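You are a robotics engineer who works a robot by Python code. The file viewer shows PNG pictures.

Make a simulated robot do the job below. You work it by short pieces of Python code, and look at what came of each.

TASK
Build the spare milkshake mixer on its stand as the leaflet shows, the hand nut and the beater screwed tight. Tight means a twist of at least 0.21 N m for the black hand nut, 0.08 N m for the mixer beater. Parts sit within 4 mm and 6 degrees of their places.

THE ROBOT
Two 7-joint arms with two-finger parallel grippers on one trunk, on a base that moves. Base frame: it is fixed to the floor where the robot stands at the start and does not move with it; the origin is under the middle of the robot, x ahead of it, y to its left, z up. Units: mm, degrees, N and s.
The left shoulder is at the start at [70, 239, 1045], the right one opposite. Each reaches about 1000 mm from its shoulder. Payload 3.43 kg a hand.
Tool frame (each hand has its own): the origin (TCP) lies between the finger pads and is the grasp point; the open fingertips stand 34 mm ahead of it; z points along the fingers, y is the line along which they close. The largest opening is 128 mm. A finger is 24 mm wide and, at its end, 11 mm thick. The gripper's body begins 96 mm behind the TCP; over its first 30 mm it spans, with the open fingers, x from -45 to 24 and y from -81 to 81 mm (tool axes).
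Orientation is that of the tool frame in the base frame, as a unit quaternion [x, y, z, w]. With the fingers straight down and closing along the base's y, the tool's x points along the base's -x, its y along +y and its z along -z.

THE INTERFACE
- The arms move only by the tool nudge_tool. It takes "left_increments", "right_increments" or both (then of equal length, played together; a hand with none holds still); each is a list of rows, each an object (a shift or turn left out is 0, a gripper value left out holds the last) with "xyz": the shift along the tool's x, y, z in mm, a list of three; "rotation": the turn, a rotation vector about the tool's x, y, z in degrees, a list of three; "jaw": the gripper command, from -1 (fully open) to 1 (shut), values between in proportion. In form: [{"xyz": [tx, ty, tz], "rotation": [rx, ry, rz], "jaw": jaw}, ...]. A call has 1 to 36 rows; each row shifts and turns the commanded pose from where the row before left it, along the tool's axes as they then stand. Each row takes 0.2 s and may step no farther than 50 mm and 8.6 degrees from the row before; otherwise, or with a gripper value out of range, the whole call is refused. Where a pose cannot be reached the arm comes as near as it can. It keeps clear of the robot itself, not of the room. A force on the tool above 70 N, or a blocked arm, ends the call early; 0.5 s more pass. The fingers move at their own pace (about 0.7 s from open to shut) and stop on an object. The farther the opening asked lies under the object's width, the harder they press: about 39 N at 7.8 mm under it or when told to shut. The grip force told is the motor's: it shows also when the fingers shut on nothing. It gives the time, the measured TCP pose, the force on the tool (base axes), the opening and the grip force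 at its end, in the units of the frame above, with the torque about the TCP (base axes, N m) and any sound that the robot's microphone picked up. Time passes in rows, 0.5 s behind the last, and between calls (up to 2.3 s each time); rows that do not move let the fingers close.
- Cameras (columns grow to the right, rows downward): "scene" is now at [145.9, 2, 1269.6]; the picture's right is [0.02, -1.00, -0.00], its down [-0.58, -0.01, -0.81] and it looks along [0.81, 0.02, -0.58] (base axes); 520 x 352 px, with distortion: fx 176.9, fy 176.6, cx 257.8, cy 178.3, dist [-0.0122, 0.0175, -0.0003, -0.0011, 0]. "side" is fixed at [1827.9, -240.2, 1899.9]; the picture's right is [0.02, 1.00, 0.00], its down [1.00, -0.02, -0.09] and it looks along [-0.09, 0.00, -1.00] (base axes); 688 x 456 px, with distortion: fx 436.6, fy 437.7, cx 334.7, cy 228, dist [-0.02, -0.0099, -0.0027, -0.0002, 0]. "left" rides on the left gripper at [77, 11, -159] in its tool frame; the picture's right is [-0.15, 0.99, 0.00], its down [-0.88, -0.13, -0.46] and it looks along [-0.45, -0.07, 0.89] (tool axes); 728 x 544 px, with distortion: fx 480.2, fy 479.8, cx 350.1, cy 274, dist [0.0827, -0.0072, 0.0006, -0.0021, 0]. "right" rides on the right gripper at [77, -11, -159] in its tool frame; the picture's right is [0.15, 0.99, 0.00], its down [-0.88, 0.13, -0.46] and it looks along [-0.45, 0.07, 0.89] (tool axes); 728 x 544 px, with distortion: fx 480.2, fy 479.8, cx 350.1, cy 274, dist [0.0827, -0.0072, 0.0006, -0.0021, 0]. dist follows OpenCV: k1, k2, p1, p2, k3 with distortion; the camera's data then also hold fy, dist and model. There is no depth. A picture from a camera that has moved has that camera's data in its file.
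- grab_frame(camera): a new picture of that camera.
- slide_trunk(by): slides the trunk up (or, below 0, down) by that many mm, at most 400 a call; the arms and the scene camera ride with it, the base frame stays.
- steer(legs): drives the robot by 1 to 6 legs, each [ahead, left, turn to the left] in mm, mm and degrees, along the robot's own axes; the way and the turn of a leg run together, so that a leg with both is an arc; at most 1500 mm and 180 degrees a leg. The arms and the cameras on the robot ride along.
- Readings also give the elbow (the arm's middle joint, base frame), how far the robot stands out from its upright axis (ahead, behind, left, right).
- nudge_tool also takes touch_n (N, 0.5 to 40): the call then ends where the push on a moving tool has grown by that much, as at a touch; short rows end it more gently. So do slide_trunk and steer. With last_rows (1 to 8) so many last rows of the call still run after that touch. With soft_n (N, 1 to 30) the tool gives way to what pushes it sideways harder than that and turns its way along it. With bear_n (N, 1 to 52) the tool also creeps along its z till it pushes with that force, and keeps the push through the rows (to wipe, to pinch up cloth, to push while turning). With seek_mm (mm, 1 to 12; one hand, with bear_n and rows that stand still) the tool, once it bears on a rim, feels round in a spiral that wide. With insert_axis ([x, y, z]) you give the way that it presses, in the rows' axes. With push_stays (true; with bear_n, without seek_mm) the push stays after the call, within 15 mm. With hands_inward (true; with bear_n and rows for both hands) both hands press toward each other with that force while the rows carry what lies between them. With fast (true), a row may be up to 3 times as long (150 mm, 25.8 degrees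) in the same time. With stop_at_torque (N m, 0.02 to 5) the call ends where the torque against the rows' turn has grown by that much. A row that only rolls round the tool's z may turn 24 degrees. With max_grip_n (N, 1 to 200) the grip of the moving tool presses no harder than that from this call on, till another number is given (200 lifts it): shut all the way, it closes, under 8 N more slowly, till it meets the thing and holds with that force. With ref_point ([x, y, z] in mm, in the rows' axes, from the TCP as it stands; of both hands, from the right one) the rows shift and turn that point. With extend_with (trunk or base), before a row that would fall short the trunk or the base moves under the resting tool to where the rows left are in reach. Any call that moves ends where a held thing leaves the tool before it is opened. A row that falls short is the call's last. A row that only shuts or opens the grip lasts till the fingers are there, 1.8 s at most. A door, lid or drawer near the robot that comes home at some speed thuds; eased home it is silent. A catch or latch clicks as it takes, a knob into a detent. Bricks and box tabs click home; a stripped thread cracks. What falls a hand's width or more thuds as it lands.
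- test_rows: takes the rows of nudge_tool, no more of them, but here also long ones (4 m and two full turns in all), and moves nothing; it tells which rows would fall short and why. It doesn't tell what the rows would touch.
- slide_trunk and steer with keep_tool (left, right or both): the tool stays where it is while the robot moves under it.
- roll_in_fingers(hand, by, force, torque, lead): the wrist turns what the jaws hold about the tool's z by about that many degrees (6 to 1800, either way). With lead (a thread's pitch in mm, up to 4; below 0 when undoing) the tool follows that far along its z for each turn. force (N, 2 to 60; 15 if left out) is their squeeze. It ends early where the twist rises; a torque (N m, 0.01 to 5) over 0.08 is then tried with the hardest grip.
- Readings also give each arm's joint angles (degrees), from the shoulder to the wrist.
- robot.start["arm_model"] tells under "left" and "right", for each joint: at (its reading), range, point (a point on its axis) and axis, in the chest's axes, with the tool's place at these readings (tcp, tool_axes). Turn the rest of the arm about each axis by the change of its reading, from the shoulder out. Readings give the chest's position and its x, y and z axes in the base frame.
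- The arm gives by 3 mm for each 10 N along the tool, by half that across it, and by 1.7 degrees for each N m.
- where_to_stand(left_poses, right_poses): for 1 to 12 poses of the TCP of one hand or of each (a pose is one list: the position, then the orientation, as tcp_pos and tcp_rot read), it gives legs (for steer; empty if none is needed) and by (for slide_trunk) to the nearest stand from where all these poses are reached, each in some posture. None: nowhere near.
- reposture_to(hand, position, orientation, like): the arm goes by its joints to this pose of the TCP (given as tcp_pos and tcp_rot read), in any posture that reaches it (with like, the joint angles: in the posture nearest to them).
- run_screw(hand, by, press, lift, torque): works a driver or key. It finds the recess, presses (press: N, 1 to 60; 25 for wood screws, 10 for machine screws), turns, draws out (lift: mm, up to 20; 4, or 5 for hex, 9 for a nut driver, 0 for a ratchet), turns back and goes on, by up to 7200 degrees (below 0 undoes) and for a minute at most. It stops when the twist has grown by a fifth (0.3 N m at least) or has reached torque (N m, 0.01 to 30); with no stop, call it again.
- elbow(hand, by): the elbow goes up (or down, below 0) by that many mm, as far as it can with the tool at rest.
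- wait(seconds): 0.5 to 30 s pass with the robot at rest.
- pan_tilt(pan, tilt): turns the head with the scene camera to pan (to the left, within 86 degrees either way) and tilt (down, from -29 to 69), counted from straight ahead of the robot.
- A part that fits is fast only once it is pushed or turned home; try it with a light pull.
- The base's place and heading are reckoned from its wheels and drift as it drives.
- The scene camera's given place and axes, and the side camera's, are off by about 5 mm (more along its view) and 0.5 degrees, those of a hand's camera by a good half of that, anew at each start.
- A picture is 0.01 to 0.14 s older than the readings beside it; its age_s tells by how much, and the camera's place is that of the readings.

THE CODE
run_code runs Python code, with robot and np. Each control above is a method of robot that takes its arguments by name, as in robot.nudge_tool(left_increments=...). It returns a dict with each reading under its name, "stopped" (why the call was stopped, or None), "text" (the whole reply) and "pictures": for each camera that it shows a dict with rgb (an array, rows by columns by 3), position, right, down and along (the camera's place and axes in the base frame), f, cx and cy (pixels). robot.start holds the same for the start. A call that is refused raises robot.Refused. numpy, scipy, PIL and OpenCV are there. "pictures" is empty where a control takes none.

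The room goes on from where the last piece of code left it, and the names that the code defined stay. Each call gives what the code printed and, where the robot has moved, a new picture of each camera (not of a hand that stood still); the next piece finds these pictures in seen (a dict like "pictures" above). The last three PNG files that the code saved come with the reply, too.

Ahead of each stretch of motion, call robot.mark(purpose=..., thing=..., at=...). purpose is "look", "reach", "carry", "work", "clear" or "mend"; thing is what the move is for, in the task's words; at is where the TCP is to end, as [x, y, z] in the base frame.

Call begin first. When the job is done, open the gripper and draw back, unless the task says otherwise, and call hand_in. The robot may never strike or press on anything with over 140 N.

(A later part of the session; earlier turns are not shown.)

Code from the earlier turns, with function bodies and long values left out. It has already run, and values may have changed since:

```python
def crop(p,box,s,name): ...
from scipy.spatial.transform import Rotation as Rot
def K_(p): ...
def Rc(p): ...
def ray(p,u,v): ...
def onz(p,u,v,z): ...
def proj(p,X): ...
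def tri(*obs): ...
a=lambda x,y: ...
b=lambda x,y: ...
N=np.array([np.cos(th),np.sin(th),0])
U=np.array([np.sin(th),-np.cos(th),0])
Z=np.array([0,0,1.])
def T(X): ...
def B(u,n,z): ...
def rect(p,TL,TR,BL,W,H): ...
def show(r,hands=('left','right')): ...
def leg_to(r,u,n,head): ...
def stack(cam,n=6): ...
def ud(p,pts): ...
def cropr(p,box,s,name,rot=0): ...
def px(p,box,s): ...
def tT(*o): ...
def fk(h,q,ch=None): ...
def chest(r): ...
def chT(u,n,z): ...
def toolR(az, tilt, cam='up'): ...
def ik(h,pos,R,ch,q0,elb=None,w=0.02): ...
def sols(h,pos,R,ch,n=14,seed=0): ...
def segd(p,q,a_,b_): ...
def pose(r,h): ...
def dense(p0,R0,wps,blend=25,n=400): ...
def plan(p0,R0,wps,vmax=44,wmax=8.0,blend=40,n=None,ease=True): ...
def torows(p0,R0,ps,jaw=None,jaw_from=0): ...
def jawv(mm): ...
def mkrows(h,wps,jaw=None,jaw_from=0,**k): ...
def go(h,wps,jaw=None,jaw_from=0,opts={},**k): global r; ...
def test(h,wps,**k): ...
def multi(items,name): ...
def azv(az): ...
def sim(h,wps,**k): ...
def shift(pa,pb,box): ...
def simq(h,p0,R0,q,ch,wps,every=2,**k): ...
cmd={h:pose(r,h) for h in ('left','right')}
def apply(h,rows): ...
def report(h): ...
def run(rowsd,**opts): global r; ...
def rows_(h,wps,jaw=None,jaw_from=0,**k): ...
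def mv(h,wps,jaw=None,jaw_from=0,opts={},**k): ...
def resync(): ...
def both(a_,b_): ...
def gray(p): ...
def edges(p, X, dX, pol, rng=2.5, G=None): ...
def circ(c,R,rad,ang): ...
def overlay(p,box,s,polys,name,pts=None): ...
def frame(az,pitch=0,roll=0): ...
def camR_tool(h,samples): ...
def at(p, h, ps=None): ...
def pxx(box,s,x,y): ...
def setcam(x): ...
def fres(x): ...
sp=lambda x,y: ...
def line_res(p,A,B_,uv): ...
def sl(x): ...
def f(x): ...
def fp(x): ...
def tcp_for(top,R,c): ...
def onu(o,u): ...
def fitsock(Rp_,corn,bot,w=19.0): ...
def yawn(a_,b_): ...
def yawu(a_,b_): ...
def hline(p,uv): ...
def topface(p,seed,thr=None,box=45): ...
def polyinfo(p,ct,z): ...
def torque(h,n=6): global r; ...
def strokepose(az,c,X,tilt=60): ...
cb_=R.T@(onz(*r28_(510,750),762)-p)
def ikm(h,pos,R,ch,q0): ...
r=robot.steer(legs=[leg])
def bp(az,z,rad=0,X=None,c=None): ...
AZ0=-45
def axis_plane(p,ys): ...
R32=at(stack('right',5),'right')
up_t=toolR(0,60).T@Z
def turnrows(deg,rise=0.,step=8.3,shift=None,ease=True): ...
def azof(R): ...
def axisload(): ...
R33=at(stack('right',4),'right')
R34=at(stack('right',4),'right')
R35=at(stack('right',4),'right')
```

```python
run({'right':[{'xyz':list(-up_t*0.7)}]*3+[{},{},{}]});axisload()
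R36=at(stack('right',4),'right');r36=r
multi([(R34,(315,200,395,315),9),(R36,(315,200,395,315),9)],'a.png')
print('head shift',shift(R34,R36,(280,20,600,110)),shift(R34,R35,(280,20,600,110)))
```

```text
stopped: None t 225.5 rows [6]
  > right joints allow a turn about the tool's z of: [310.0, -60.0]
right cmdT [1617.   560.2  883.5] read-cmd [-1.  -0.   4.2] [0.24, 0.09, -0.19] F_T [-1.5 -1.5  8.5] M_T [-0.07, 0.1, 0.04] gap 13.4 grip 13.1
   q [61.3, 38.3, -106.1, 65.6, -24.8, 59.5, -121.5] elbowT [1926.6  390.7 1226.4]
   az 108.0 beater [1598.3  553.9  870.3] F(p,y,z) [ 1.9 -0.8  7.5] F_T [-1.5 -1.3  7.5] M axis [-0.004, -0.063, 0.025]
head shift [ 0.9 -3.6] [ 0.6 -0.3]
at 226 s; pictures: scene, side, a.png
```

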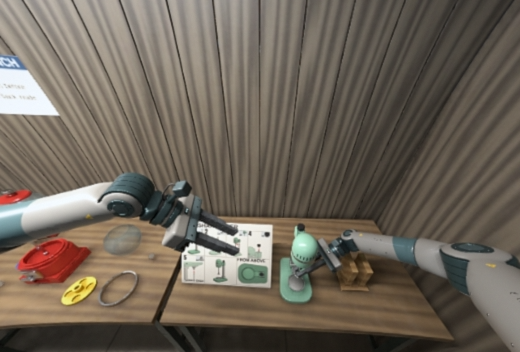

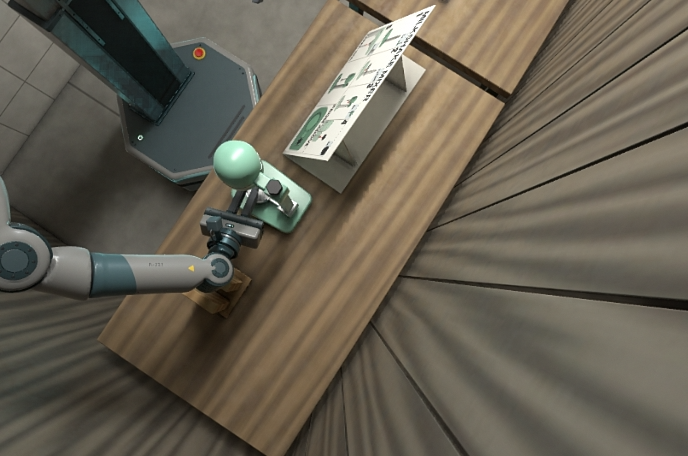

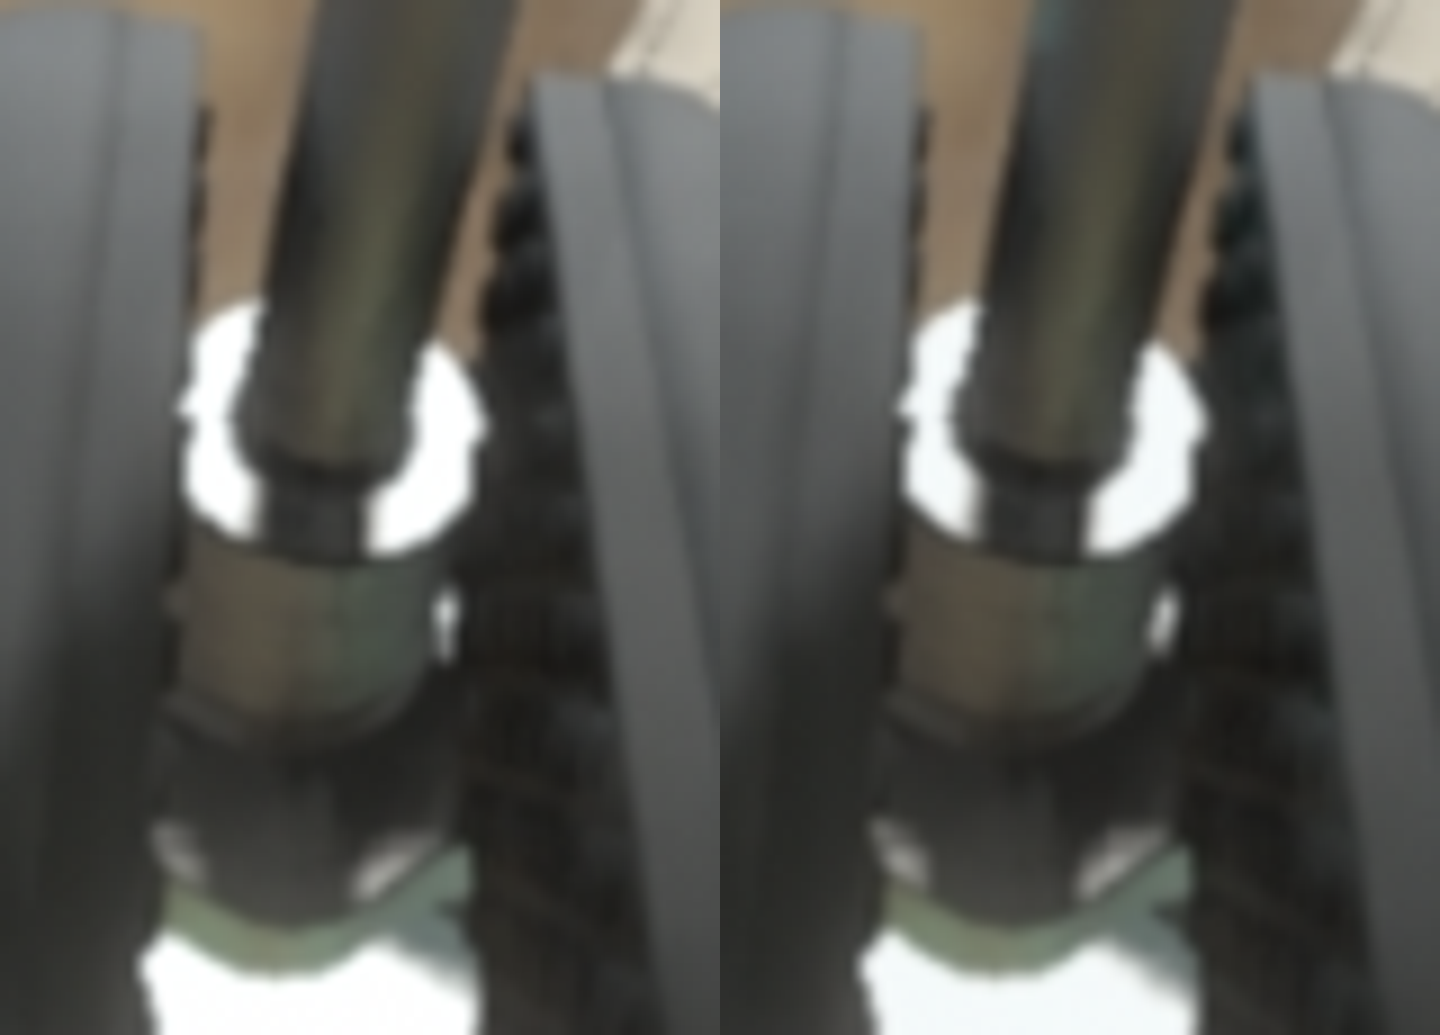

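```python
SPX=B(1597.9,553.6,0);zb=873.0
def regrip(z,az_to=-45,grip=12,first=None):
    p,R=cmd['right'];a0=azof(R);ps=[bp(a0,z)]
    rows=torows(p,R,ps)+[{'jaw':jawv(36)}]
    m=int(np.ceil(abs(az_to-a0)/8.4))+1;v=np.ones(m);v[0]=v[-1]=.5;s=v.cumsum()/v.sum()
    r2=torows(*ps[0],[bp(a0+(az_to-a0)*x,z) for x in s]);r2[-2]['jaw']=jawv(24)
    rows+=r2+[{},{'jaw':1.0},{},{}]
    run({'right':rows},max_grip_n=grip);axisload()
regrip(zb)
R37=at(stack('right',4),'right');r37=r
multi([(R32,(315,200,395,315),9),(R37,(315,200,395,315),9)],'a.png')
```

```text
stopped: None t 232.0 rows [26]
  > right joints allow a turn about the tool's z of: [110.0, -90.0]
right cmdT [1584.1  539.5  886.2] read-cmd [-2.9 -0.3  2.7] [0.22, 0.02, -0.12] F_T [0.8 0.4 2.5] M_T [-0.02, -0.03, 0.02] gap 14.4 grip 10.5
   q [9.2, 4.4, -49.1, 96.6, -51.2, -98.9, -95.2] elbowT [1692.1  174.4  983.8]
   az -45.0 beater [1597.9  553.6  873. ] F(p,y,z) [0.2 0.2 0.8] F_T [ 0.3 -0.   0.8] M axis [-0.03, -0.011, 0.024]
at 232 s; pictures: scene, right, side, a.png
```

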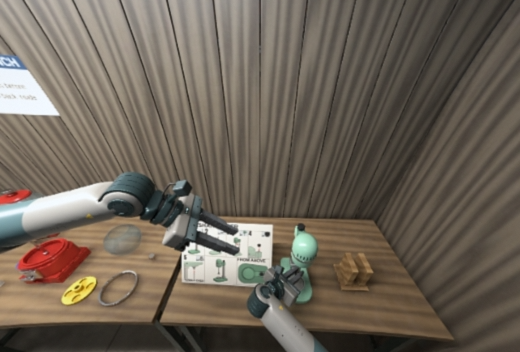

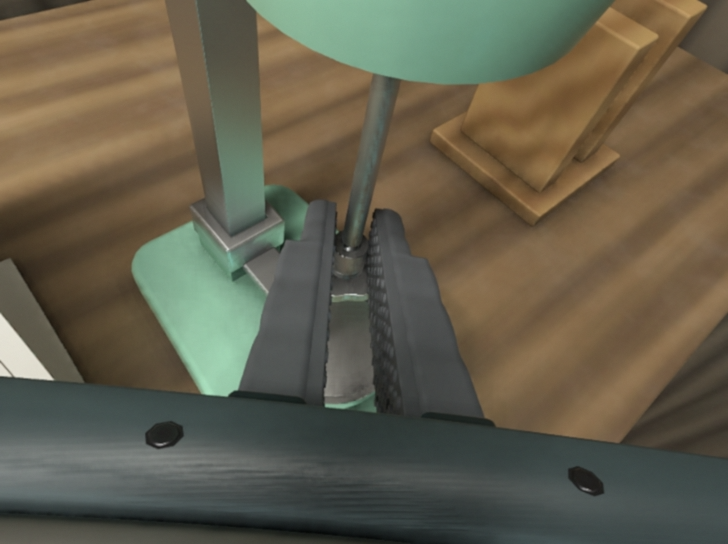

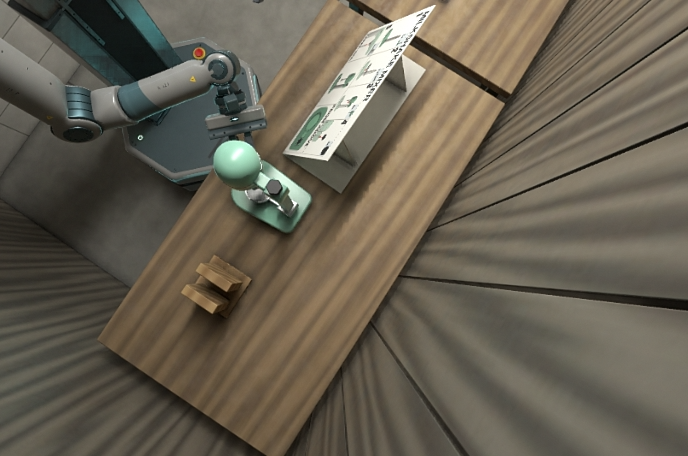

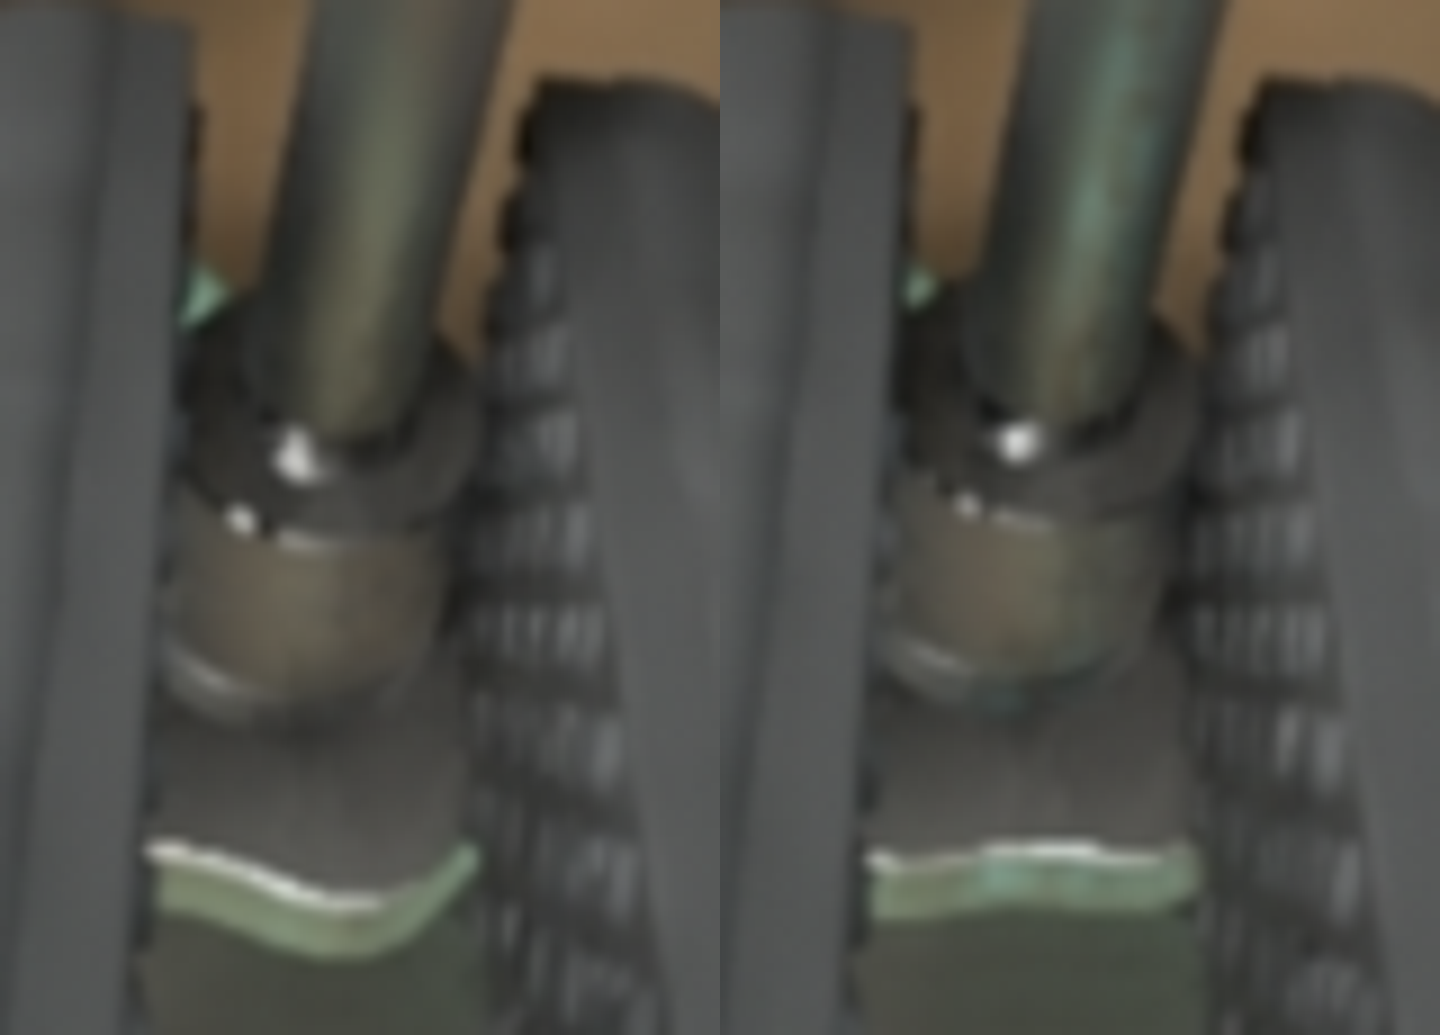

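```python
p_t=toolR(0,60).T@azv(0)
cb_=cb_+p_t*0.6;SPX=cmd['right'][0]+cmd['right'][1]@cb_;SPX[2]=0;print(T(SPX))
def stroke(deg,rise=0.45,tq=0.13):
    before=cmd['right'];rows=turnrows(deg,rise=rise)+[{},{}]
    run({'right':rows},stop_at_torque=tq);axisload()
stroke(153,rise=0.6)
R38=at(stack('right',4),'right');r38=r
multi([(R34,(315,200,395,315),9),(R38,(315,200,395,315),9)],'a.png')
```

```text
[1598.3  554.     0. ]
stopped: None t 236.6 rows [22]
  > right joints allow a turn about the tool's z of: [310.0, -60.0]
right cmdT [1617.6  560.5  886.8] read-cmd [-2.3 -0.2  1.1] [0.08, 0.3, -0.03] F_T [-1.1  1.9  2. ] M_T [-0.05, 0.04, -0.07] gap 13.4 grip 10.6
   q [62.5, 38.0, -108.7, 65.4, -22.2, 59.4, -123.1] elbowT [1924.9  391.5 1229.9]
   az 108.0 beater [1598.3  554.   873.6] F(p,y,z) [-0.5  1.7  2.8] F_T [-0.1  1.7  2.8] M axis [-0.055, -0.018, -0.036]
at 237 s; pictures: scene, right, side, a.png
```

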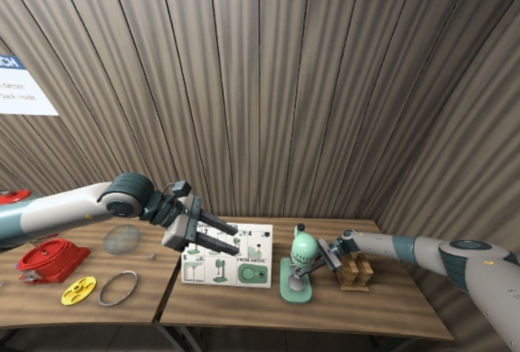

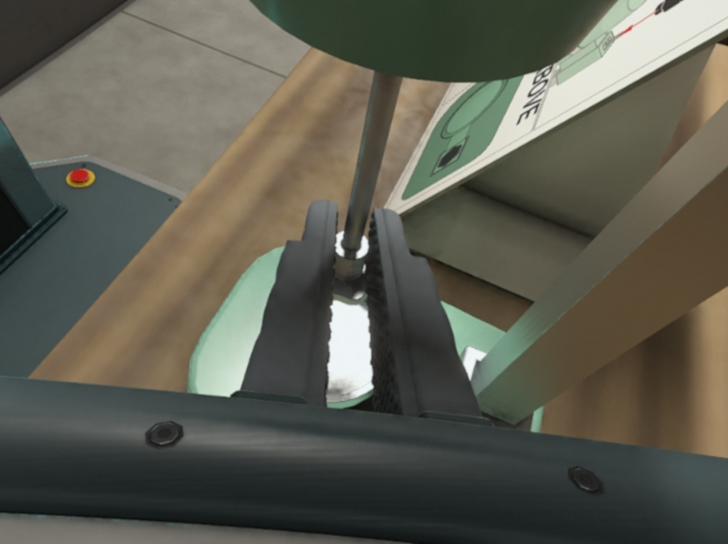

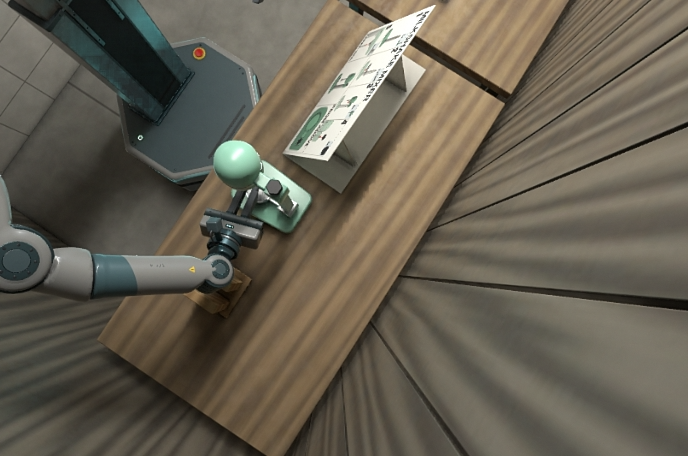

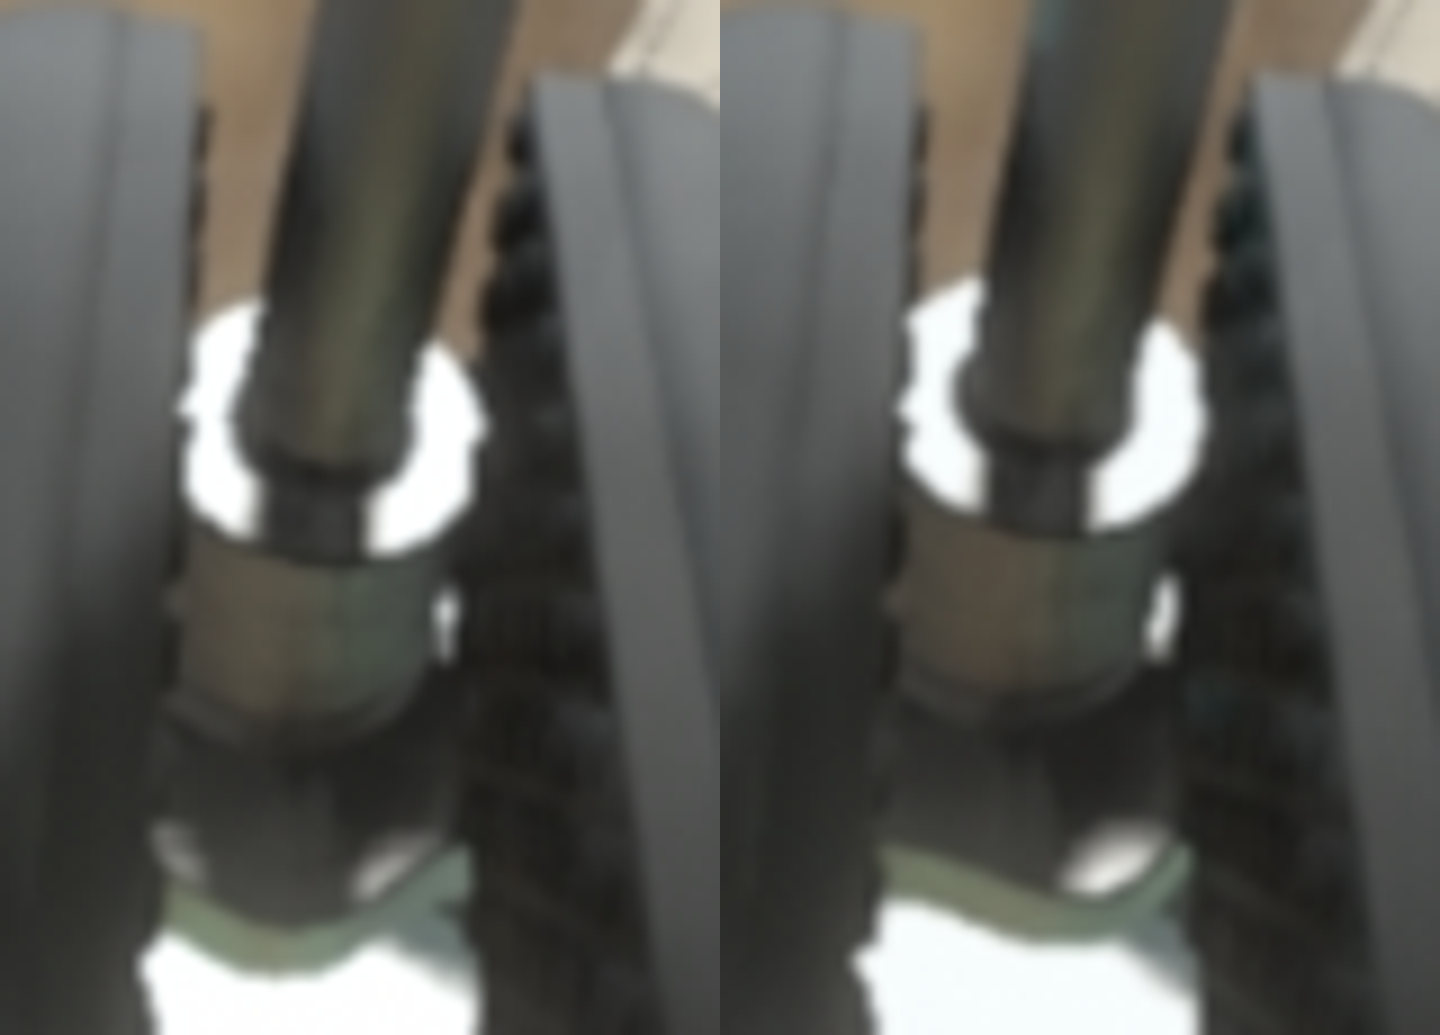

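```python
def meanload(n=6):
    global r
    M=[];F=[]
    for i in range(n):
        r=robot.wait(seconds=0.5);M.append(r['right_ft_torque']);F.append(r['right_mean force'])
    p,R=cmd['right'];F=np.mean(F,0);Mz=np.array(M)[:,2];Ma=np.mean(M,0)-np.cross(R@cb_/1000,F)
    print('F(p,y,z)',np.array([F@azv(azof(R)),F@R[:,1],F[2]]),'M axis',T(Ma).round(3).tolist(),'sd',Mz.std().round(3),'grip',r['right_grip_force'])
meanload(6)
```

```text
F(p,y,z) [0.1 1.5 2.9] M axis [-0.026, -0.006, 0.001] sd 0.02 grip 10.7
at 240 s; pictures: scene, side
```

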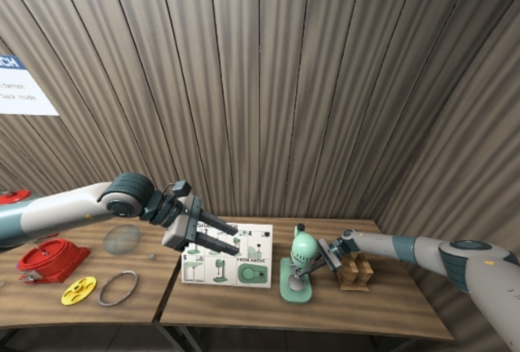

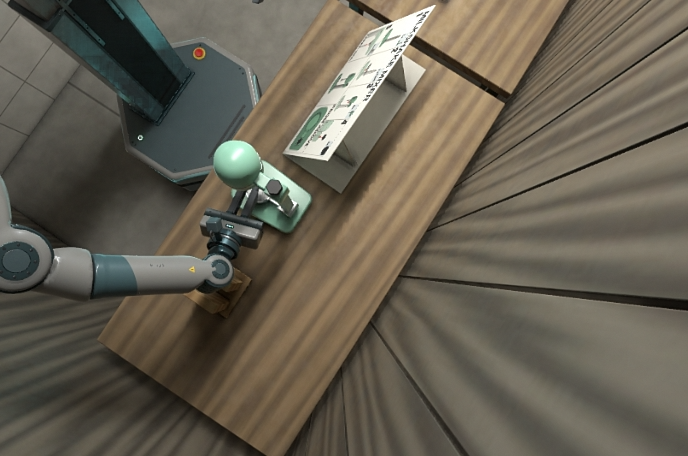

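```python
p,R=cmd['right']
rows=[{'xyz':list(up_t*0.5+np.array([0,0.2,0])),'jaw':1.0},{}]
run({'right':rows},max_grip_n=24);axisload()
keep=cmd['right']
run({'right':turnrows(5,rise=0,step=0.5,ease=False)},stop_at_torque=0.12);axisload()
R39=at(stack('right',4),'right');r39=r
multi([(R38,(315,200,395,315),9),(R39,(315,200,395,315),9)],'a.png')
```

```text
stopped: None t 240.1 rows [2]
  > right joints allow a turn about the tool's z of: [310.0, -60.0]
right cmdT [1617.5  560.7  887.3] read-cmd [-2.3 -0.3  0.6] [0.15, 0.16, -0.02] F_T [-1.   0.3  3.5] M_T [0.03, 0.2, -0.04] gap 13.3 grip 24.1
   q [62.5, 38.0, -108.8, 65.5, -22.3, 59.3, -123.0] elbowT [1926.4  390.6 1233. ]
   az 108.0 beater [1598.3  554.2  874.1] F(p,y,z) [0.8 0.6 3.5] F_T [-1.   0.3  3.5] M axis [0.053, 0.115, -0.028]
stopped: None t 242.5 rows [10]
  > right joints allow a turn about the tool's z of: [310.0, -60.0]
right cmdT [1616.9  562.3  887.3] read-cmd [-2.1 -0.5  1.8] [0.08, 0.21, -0.47] F_T [ 2.3 -1.8  0.6] M_T [0.05, -0.02, 0.01] gap 13.3 grip 23.8
   q [63.1, 35.4, -109.2, 61.3, -23.8, 64.8, -124.3] elbowT [1907.1  402.8 1229.5]
   az 113.0 beater [1598.3  554.2  874.1] F(p,y,z) [-1.5 -2.5  0.6] F_T [ 2.3 -1.8  0.6] M axis [0.076, 0.004, -0.042]
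at 243 s; pictures: scene, right, side, a.png
```

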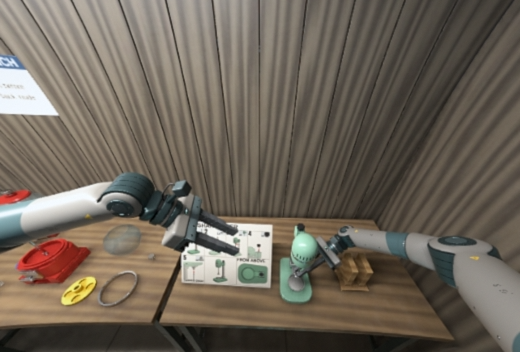

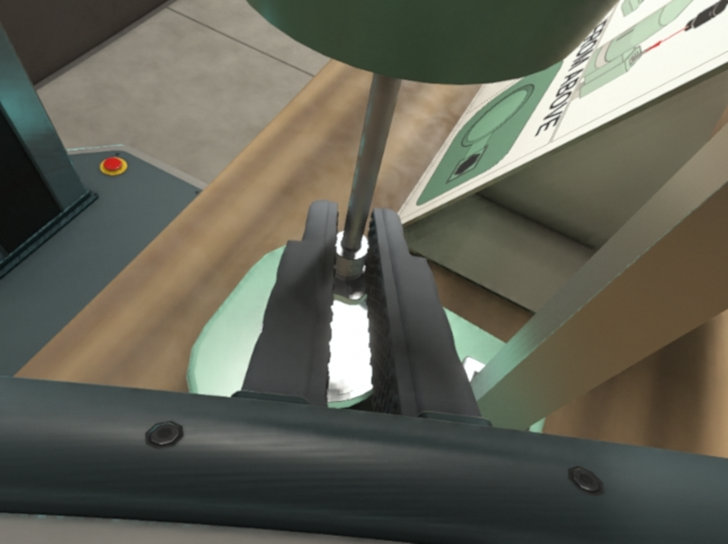

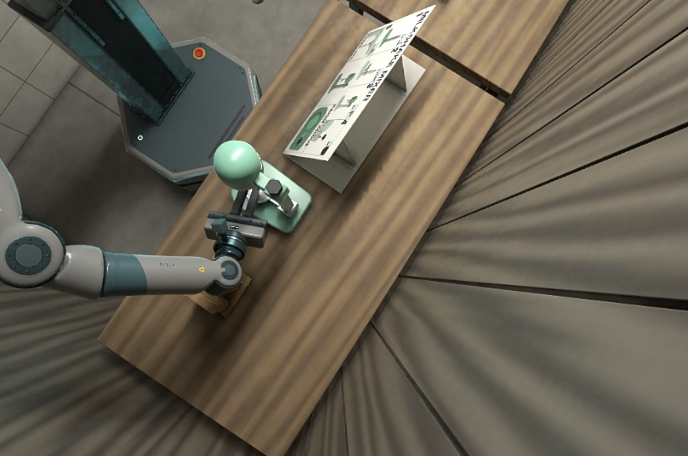

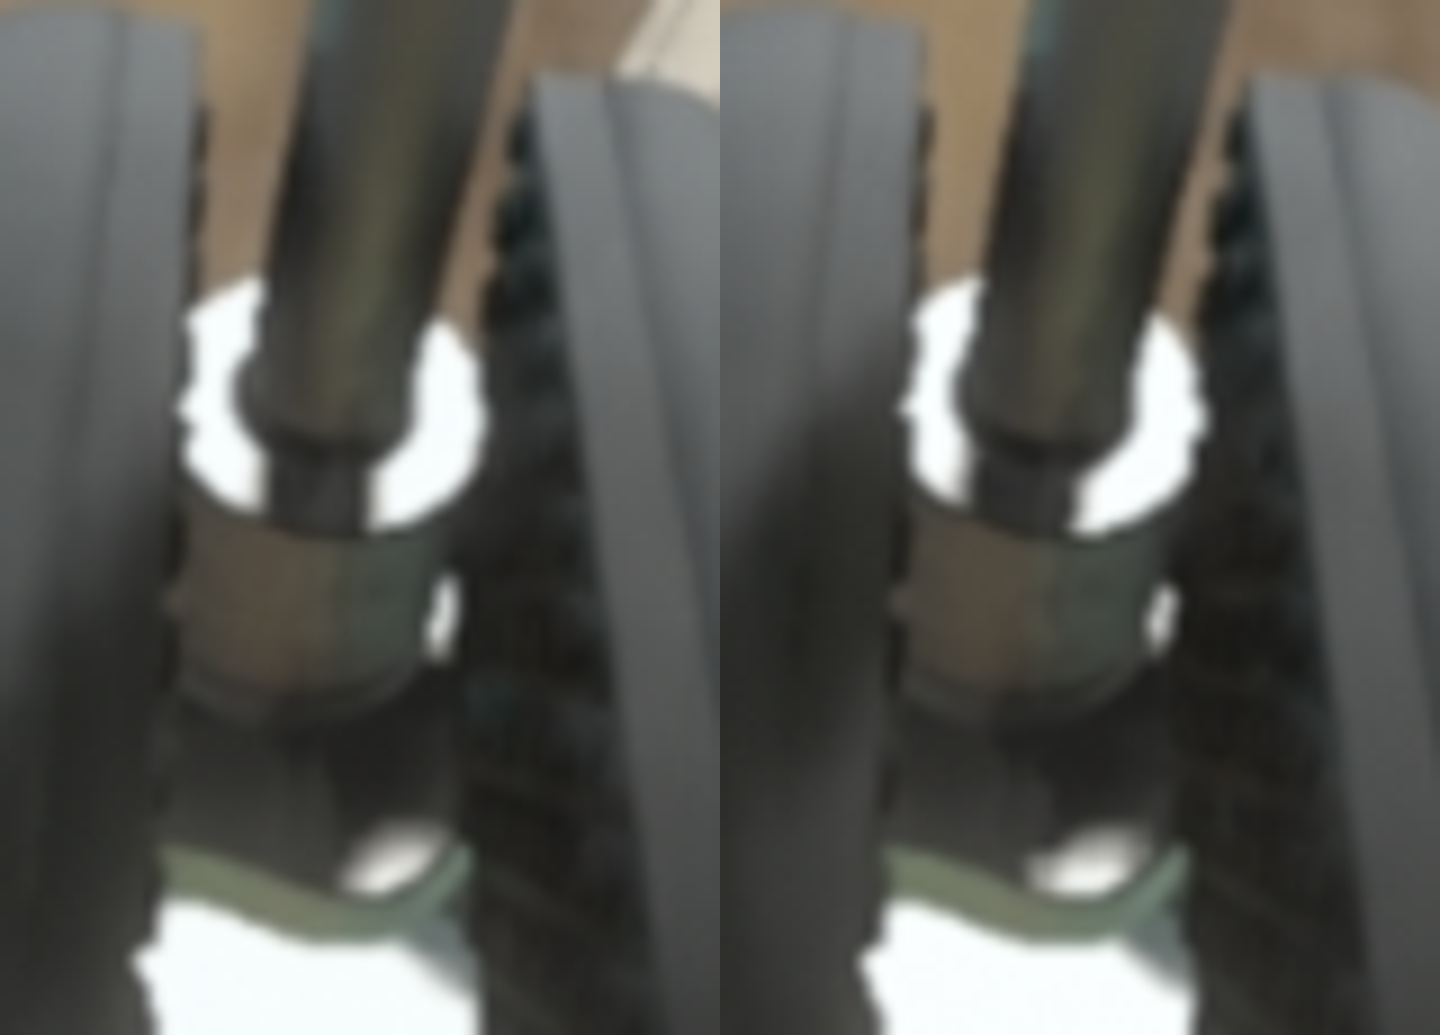

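```python
SPX=B(1598.3,554.1,0)
regrip(874.2,grip=20)
R40=at(stack('right',3),'right')
stroke(153,rise=0.6,tq=0.13)
R41=at(stack('right',3),'right')
multi([(R40,(315,200,395,315),9),(R41,(315,200,395,315),9)],'a.png')
```

```text
stopped: None t 249.2 rows [26]
  > right joints allow a turn about the tool's z of: [100.0, -90.0]
right cmdT [1584.1  539.6  887.4] read-cmd [-2.7 -0.4  1.4] [-0.06, -0.02, -0.39] F_T [ 0.6 -2.1  2.5] M_T [0.04, 0.03, 0.01] gap 14.0 grip 17.7
   q [7.6, 2.7, -46.3, 96.5, -53.2, -96.8, -97.2] elbowT [1680.5  161.9  981.4]
   az -45.0 beater [1598.3  554.1  874.2] F(p,y,z) [-0.5  1.   1. ] F_T [ 0.3 -1.1  1. ] M axis [0.04, 0.048, 0.03]
stopped: None t 253.8 rows [22]
  > right joints allow a turn about the tool's z of: [310.0, -60.0]
right cmdT [1617.6  560.6  888. ] read-cmd [-0.7  0.4  1.4] [0.07, 0.29, -0.28] F_T [2.8 1.1 2.3] M_T [-0.1, -0.02, -0.02] gap 14.0 grip 18.1
   q [63.2, 38.1, -109.9, 65.8, -21.2, 59.0, -123.3] elbowT [1925.7  394.1 1234.9]
   az 108.0 beater [1598.3  554.1  874.8] F(p,y,z) [-3.5 -1.5  2.4] F_T [ 3.8 -0.3  2.4] M axis [-0.086, -0.021, -0.05]
at 254 s; pictures: scene, right, side, a.png
```

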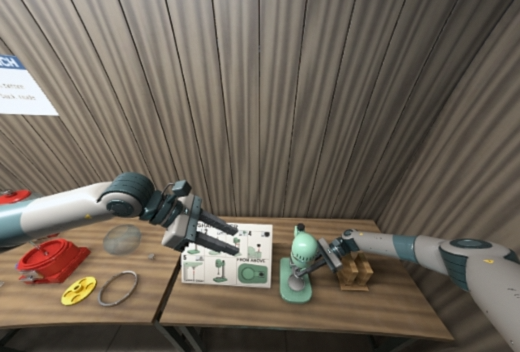

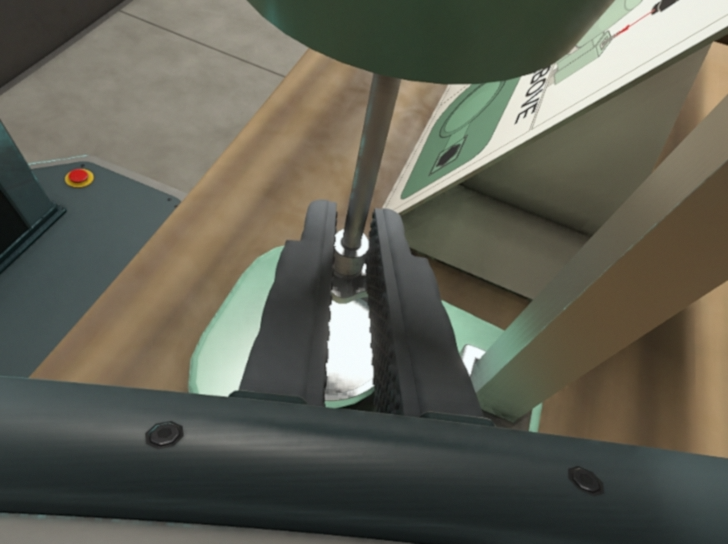

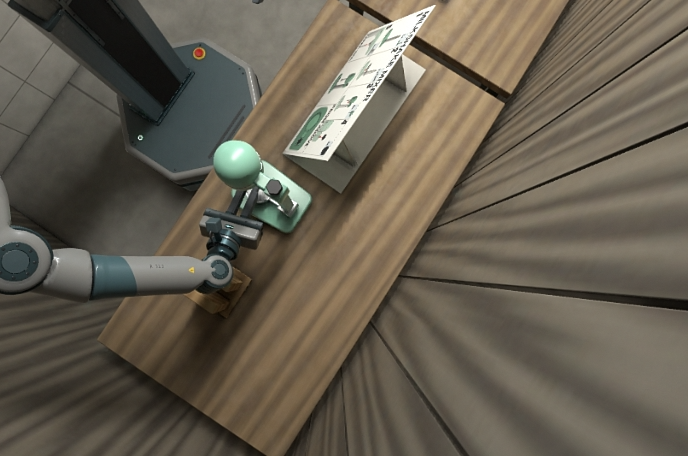

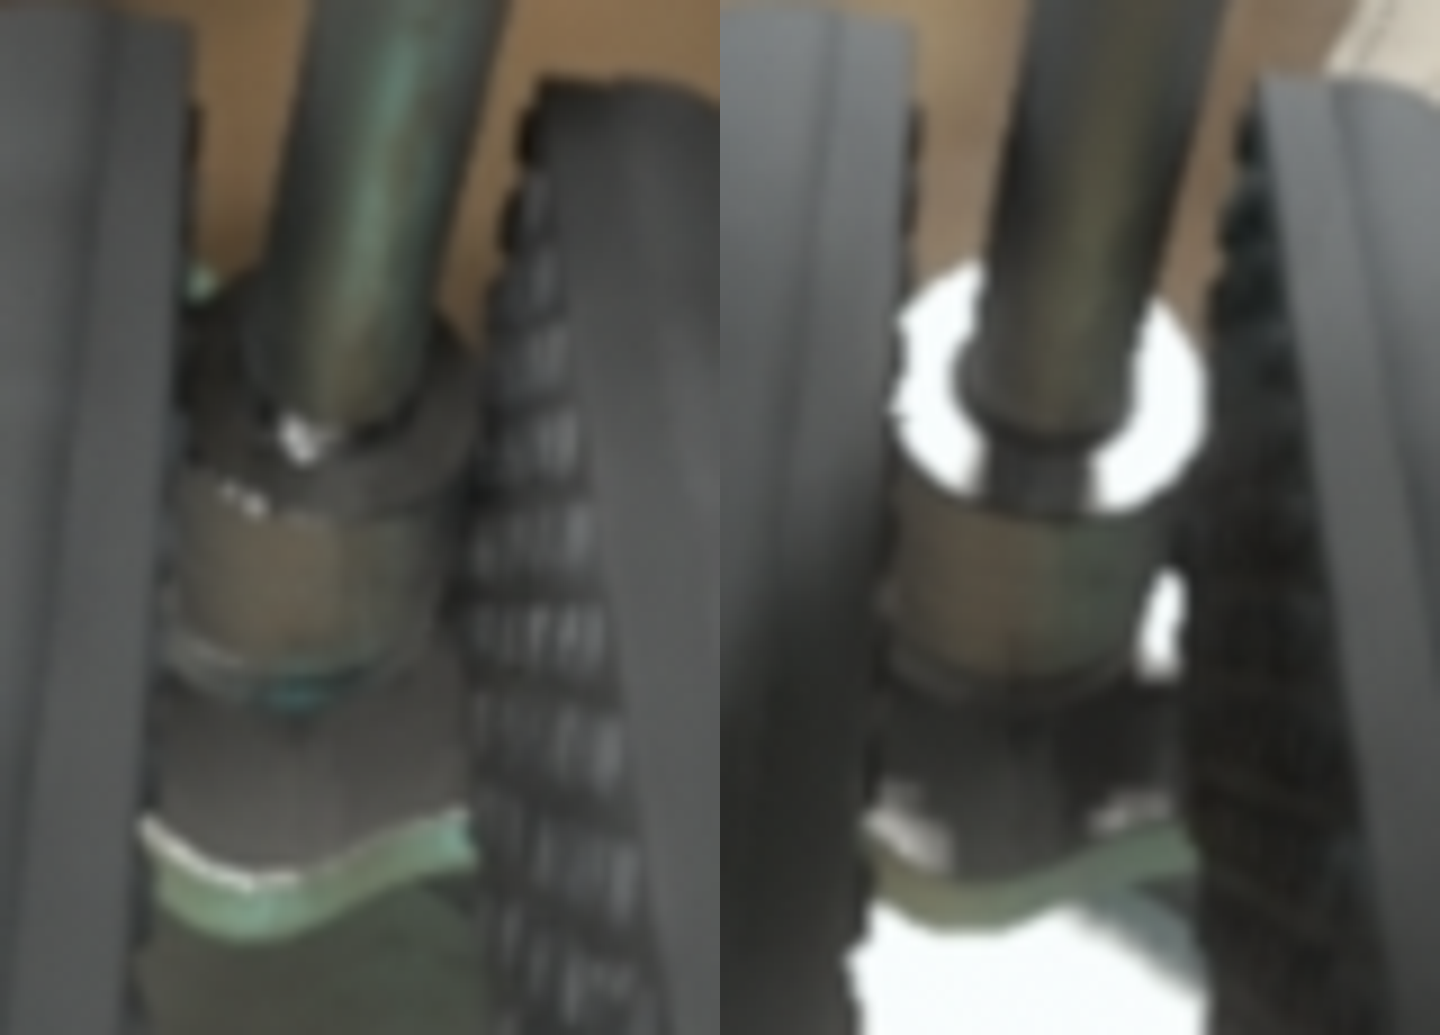

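```python
cb_=cb_+p_t*0.4;SPX=B(1598.7,554.3,0)
regrip(875.0,grip=20)
Ra=at(stack('right',3),'right')
stroke(153,rise=0.6,tq=0.13)
Rb_=at(stack('right',3),'right')
multi([(Ra,(315,200,395,315),9),(Rb_,(315,200,395,315),9)],'a.png')
```

```text
stopped: None t 260.2 rows [26]
  > right joints allow a turn about the tool's z of: [80.0, -90.0]
right cmdT [1584.2  539.5  888.2] read-cmd [-2.9  0.4  0.5] [0.09, -0.22, -0.14] F_T [ 1.4 -1.8  0. ] M_T [-0.08, -0.04, -0.06] gap 13.5 grip 16.4
   q [6.1, 1.3, -44.0, 96.4, -55.4, -94.7, -98.7] elbowT [1673.2  147.5  983.1]
   az -45.0 beater [1598.7  554.3  875. ] F(p,y,z) [ 0.4  1.8 -0. ] F_T [ 1.6 -1.  -0. ] M axis [-0.066, -0.023, -0.022]
stopped: None t 264.9 rows [22]
  > right joints allow a turn about the tool's z of: [310.0, -60.0]
right cmdT [1618.4  560.9  888.8] read-cmd [-1.6 -0.9  0. ] [-0.07, 0.23, -0.32] F_T [1.5 0.8 3.1] M_T [-0.05, -0.03, -0.01] gap 13.3 grip 18.4
   q [65.1, 37.4, -114.1, 65.7, -17.3, 58.4, -125.5] elbowT [1922.4  400.2 1242.1]
   az 108.0 beater [1598.7  554.3  875.6] F(p,y,z) [-1.5 -0.1  1.8] F_T [1.4 0.4 1.8] M axis [-0.048, -0.042, -0.013]
at 265 s; pictures: scene, side, a.png
```

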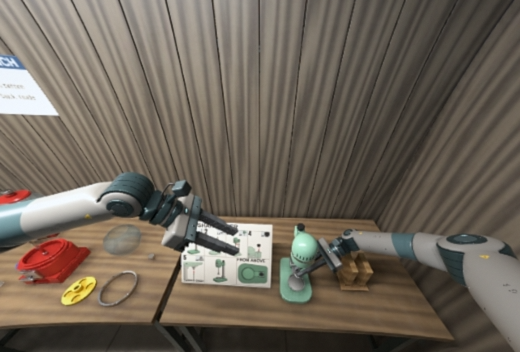

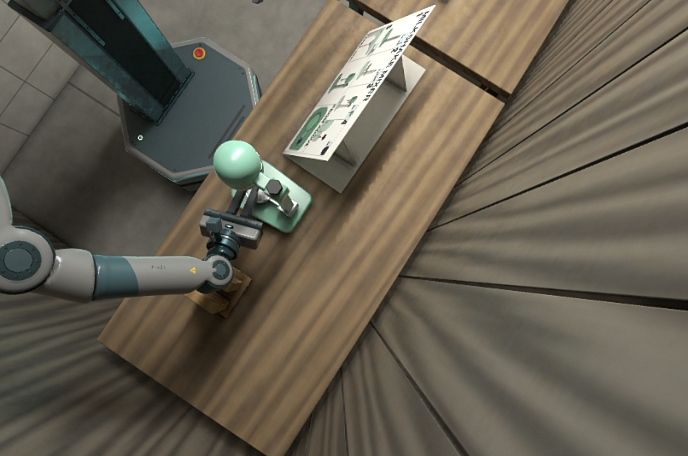

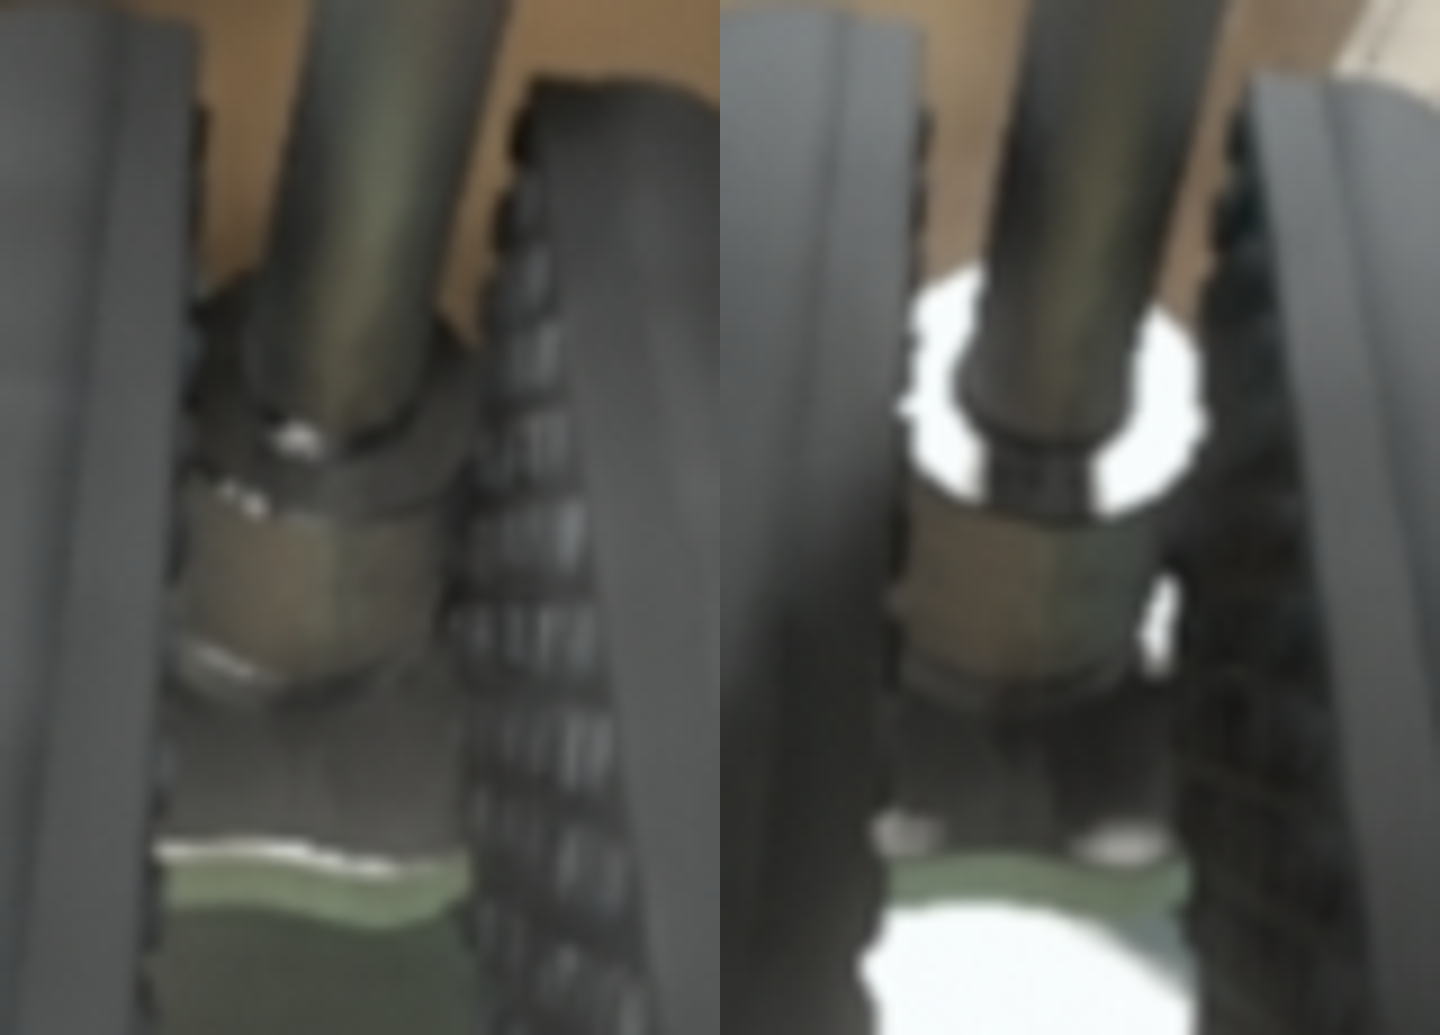

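```python
regrip(875.7,grip=20)
Ra=at(stack('right',3),'right')
stroke(153,rise=0.6,tq=0.13)
Rb_=at(stack('right',3),'right')
multi([(Ra,(315,200,395,315),9),(Rb_,(315,200,395,315),9)],'a.png')
```

```text
stopped: None t 271.3 rows [26]
  > right joints allow a turn about the tool's z of: [60.0, -90.0]
right cmdT [1584.2  539.5  888.9] read-cmd [-3.7  0.  -2.4] [-0.13, -0.07, -0.7] F_T [ 2.6 -3.3  0. ] M_T [0.01, -0.02, -0.05] gap 14.1 grip 17.6
   q [4.2, -1.1, -40.5, 96.1, -58.0, -91.9, -100.5] elbowT [1653.9  135.8  981.4]
   az -45.0 beater [1598.7  554.3  875.7] F(p,y,z) [0.  1.9 0.2] F_T [ 1.4 -1.3  0.2] M axis [0.026, 0.005, -0.01]
stopped: None t 275.9 rows [22]
  > right joints allow a turn about the tool's z of: [310.0, -60.0]
right cmdT [1618.4  560.9  889.5] read-cmd [-1.5 -0.6 -1.9] [-0.0, 0.09, -0.31] F_T [ 1.3 -1.5 -0.2] M_T [-0.09, -0.03, 0.06] gap 13.8 grip 17.0
   q [66.1, 36.9, -116.3, 65.6, -15.4, 58.1, -126.7] elbowT [1920.3  404.5 1247.7]
   az 108.0 beater [1598.7  554.3  876.3] F(p,y,z) [-2.3 -2.7  1. ] F_T [ 3.  -1.9  1. ] M axis [-0.059, -0.008, 0.003]
at 276 s; pictures: scene, side, a.png
```

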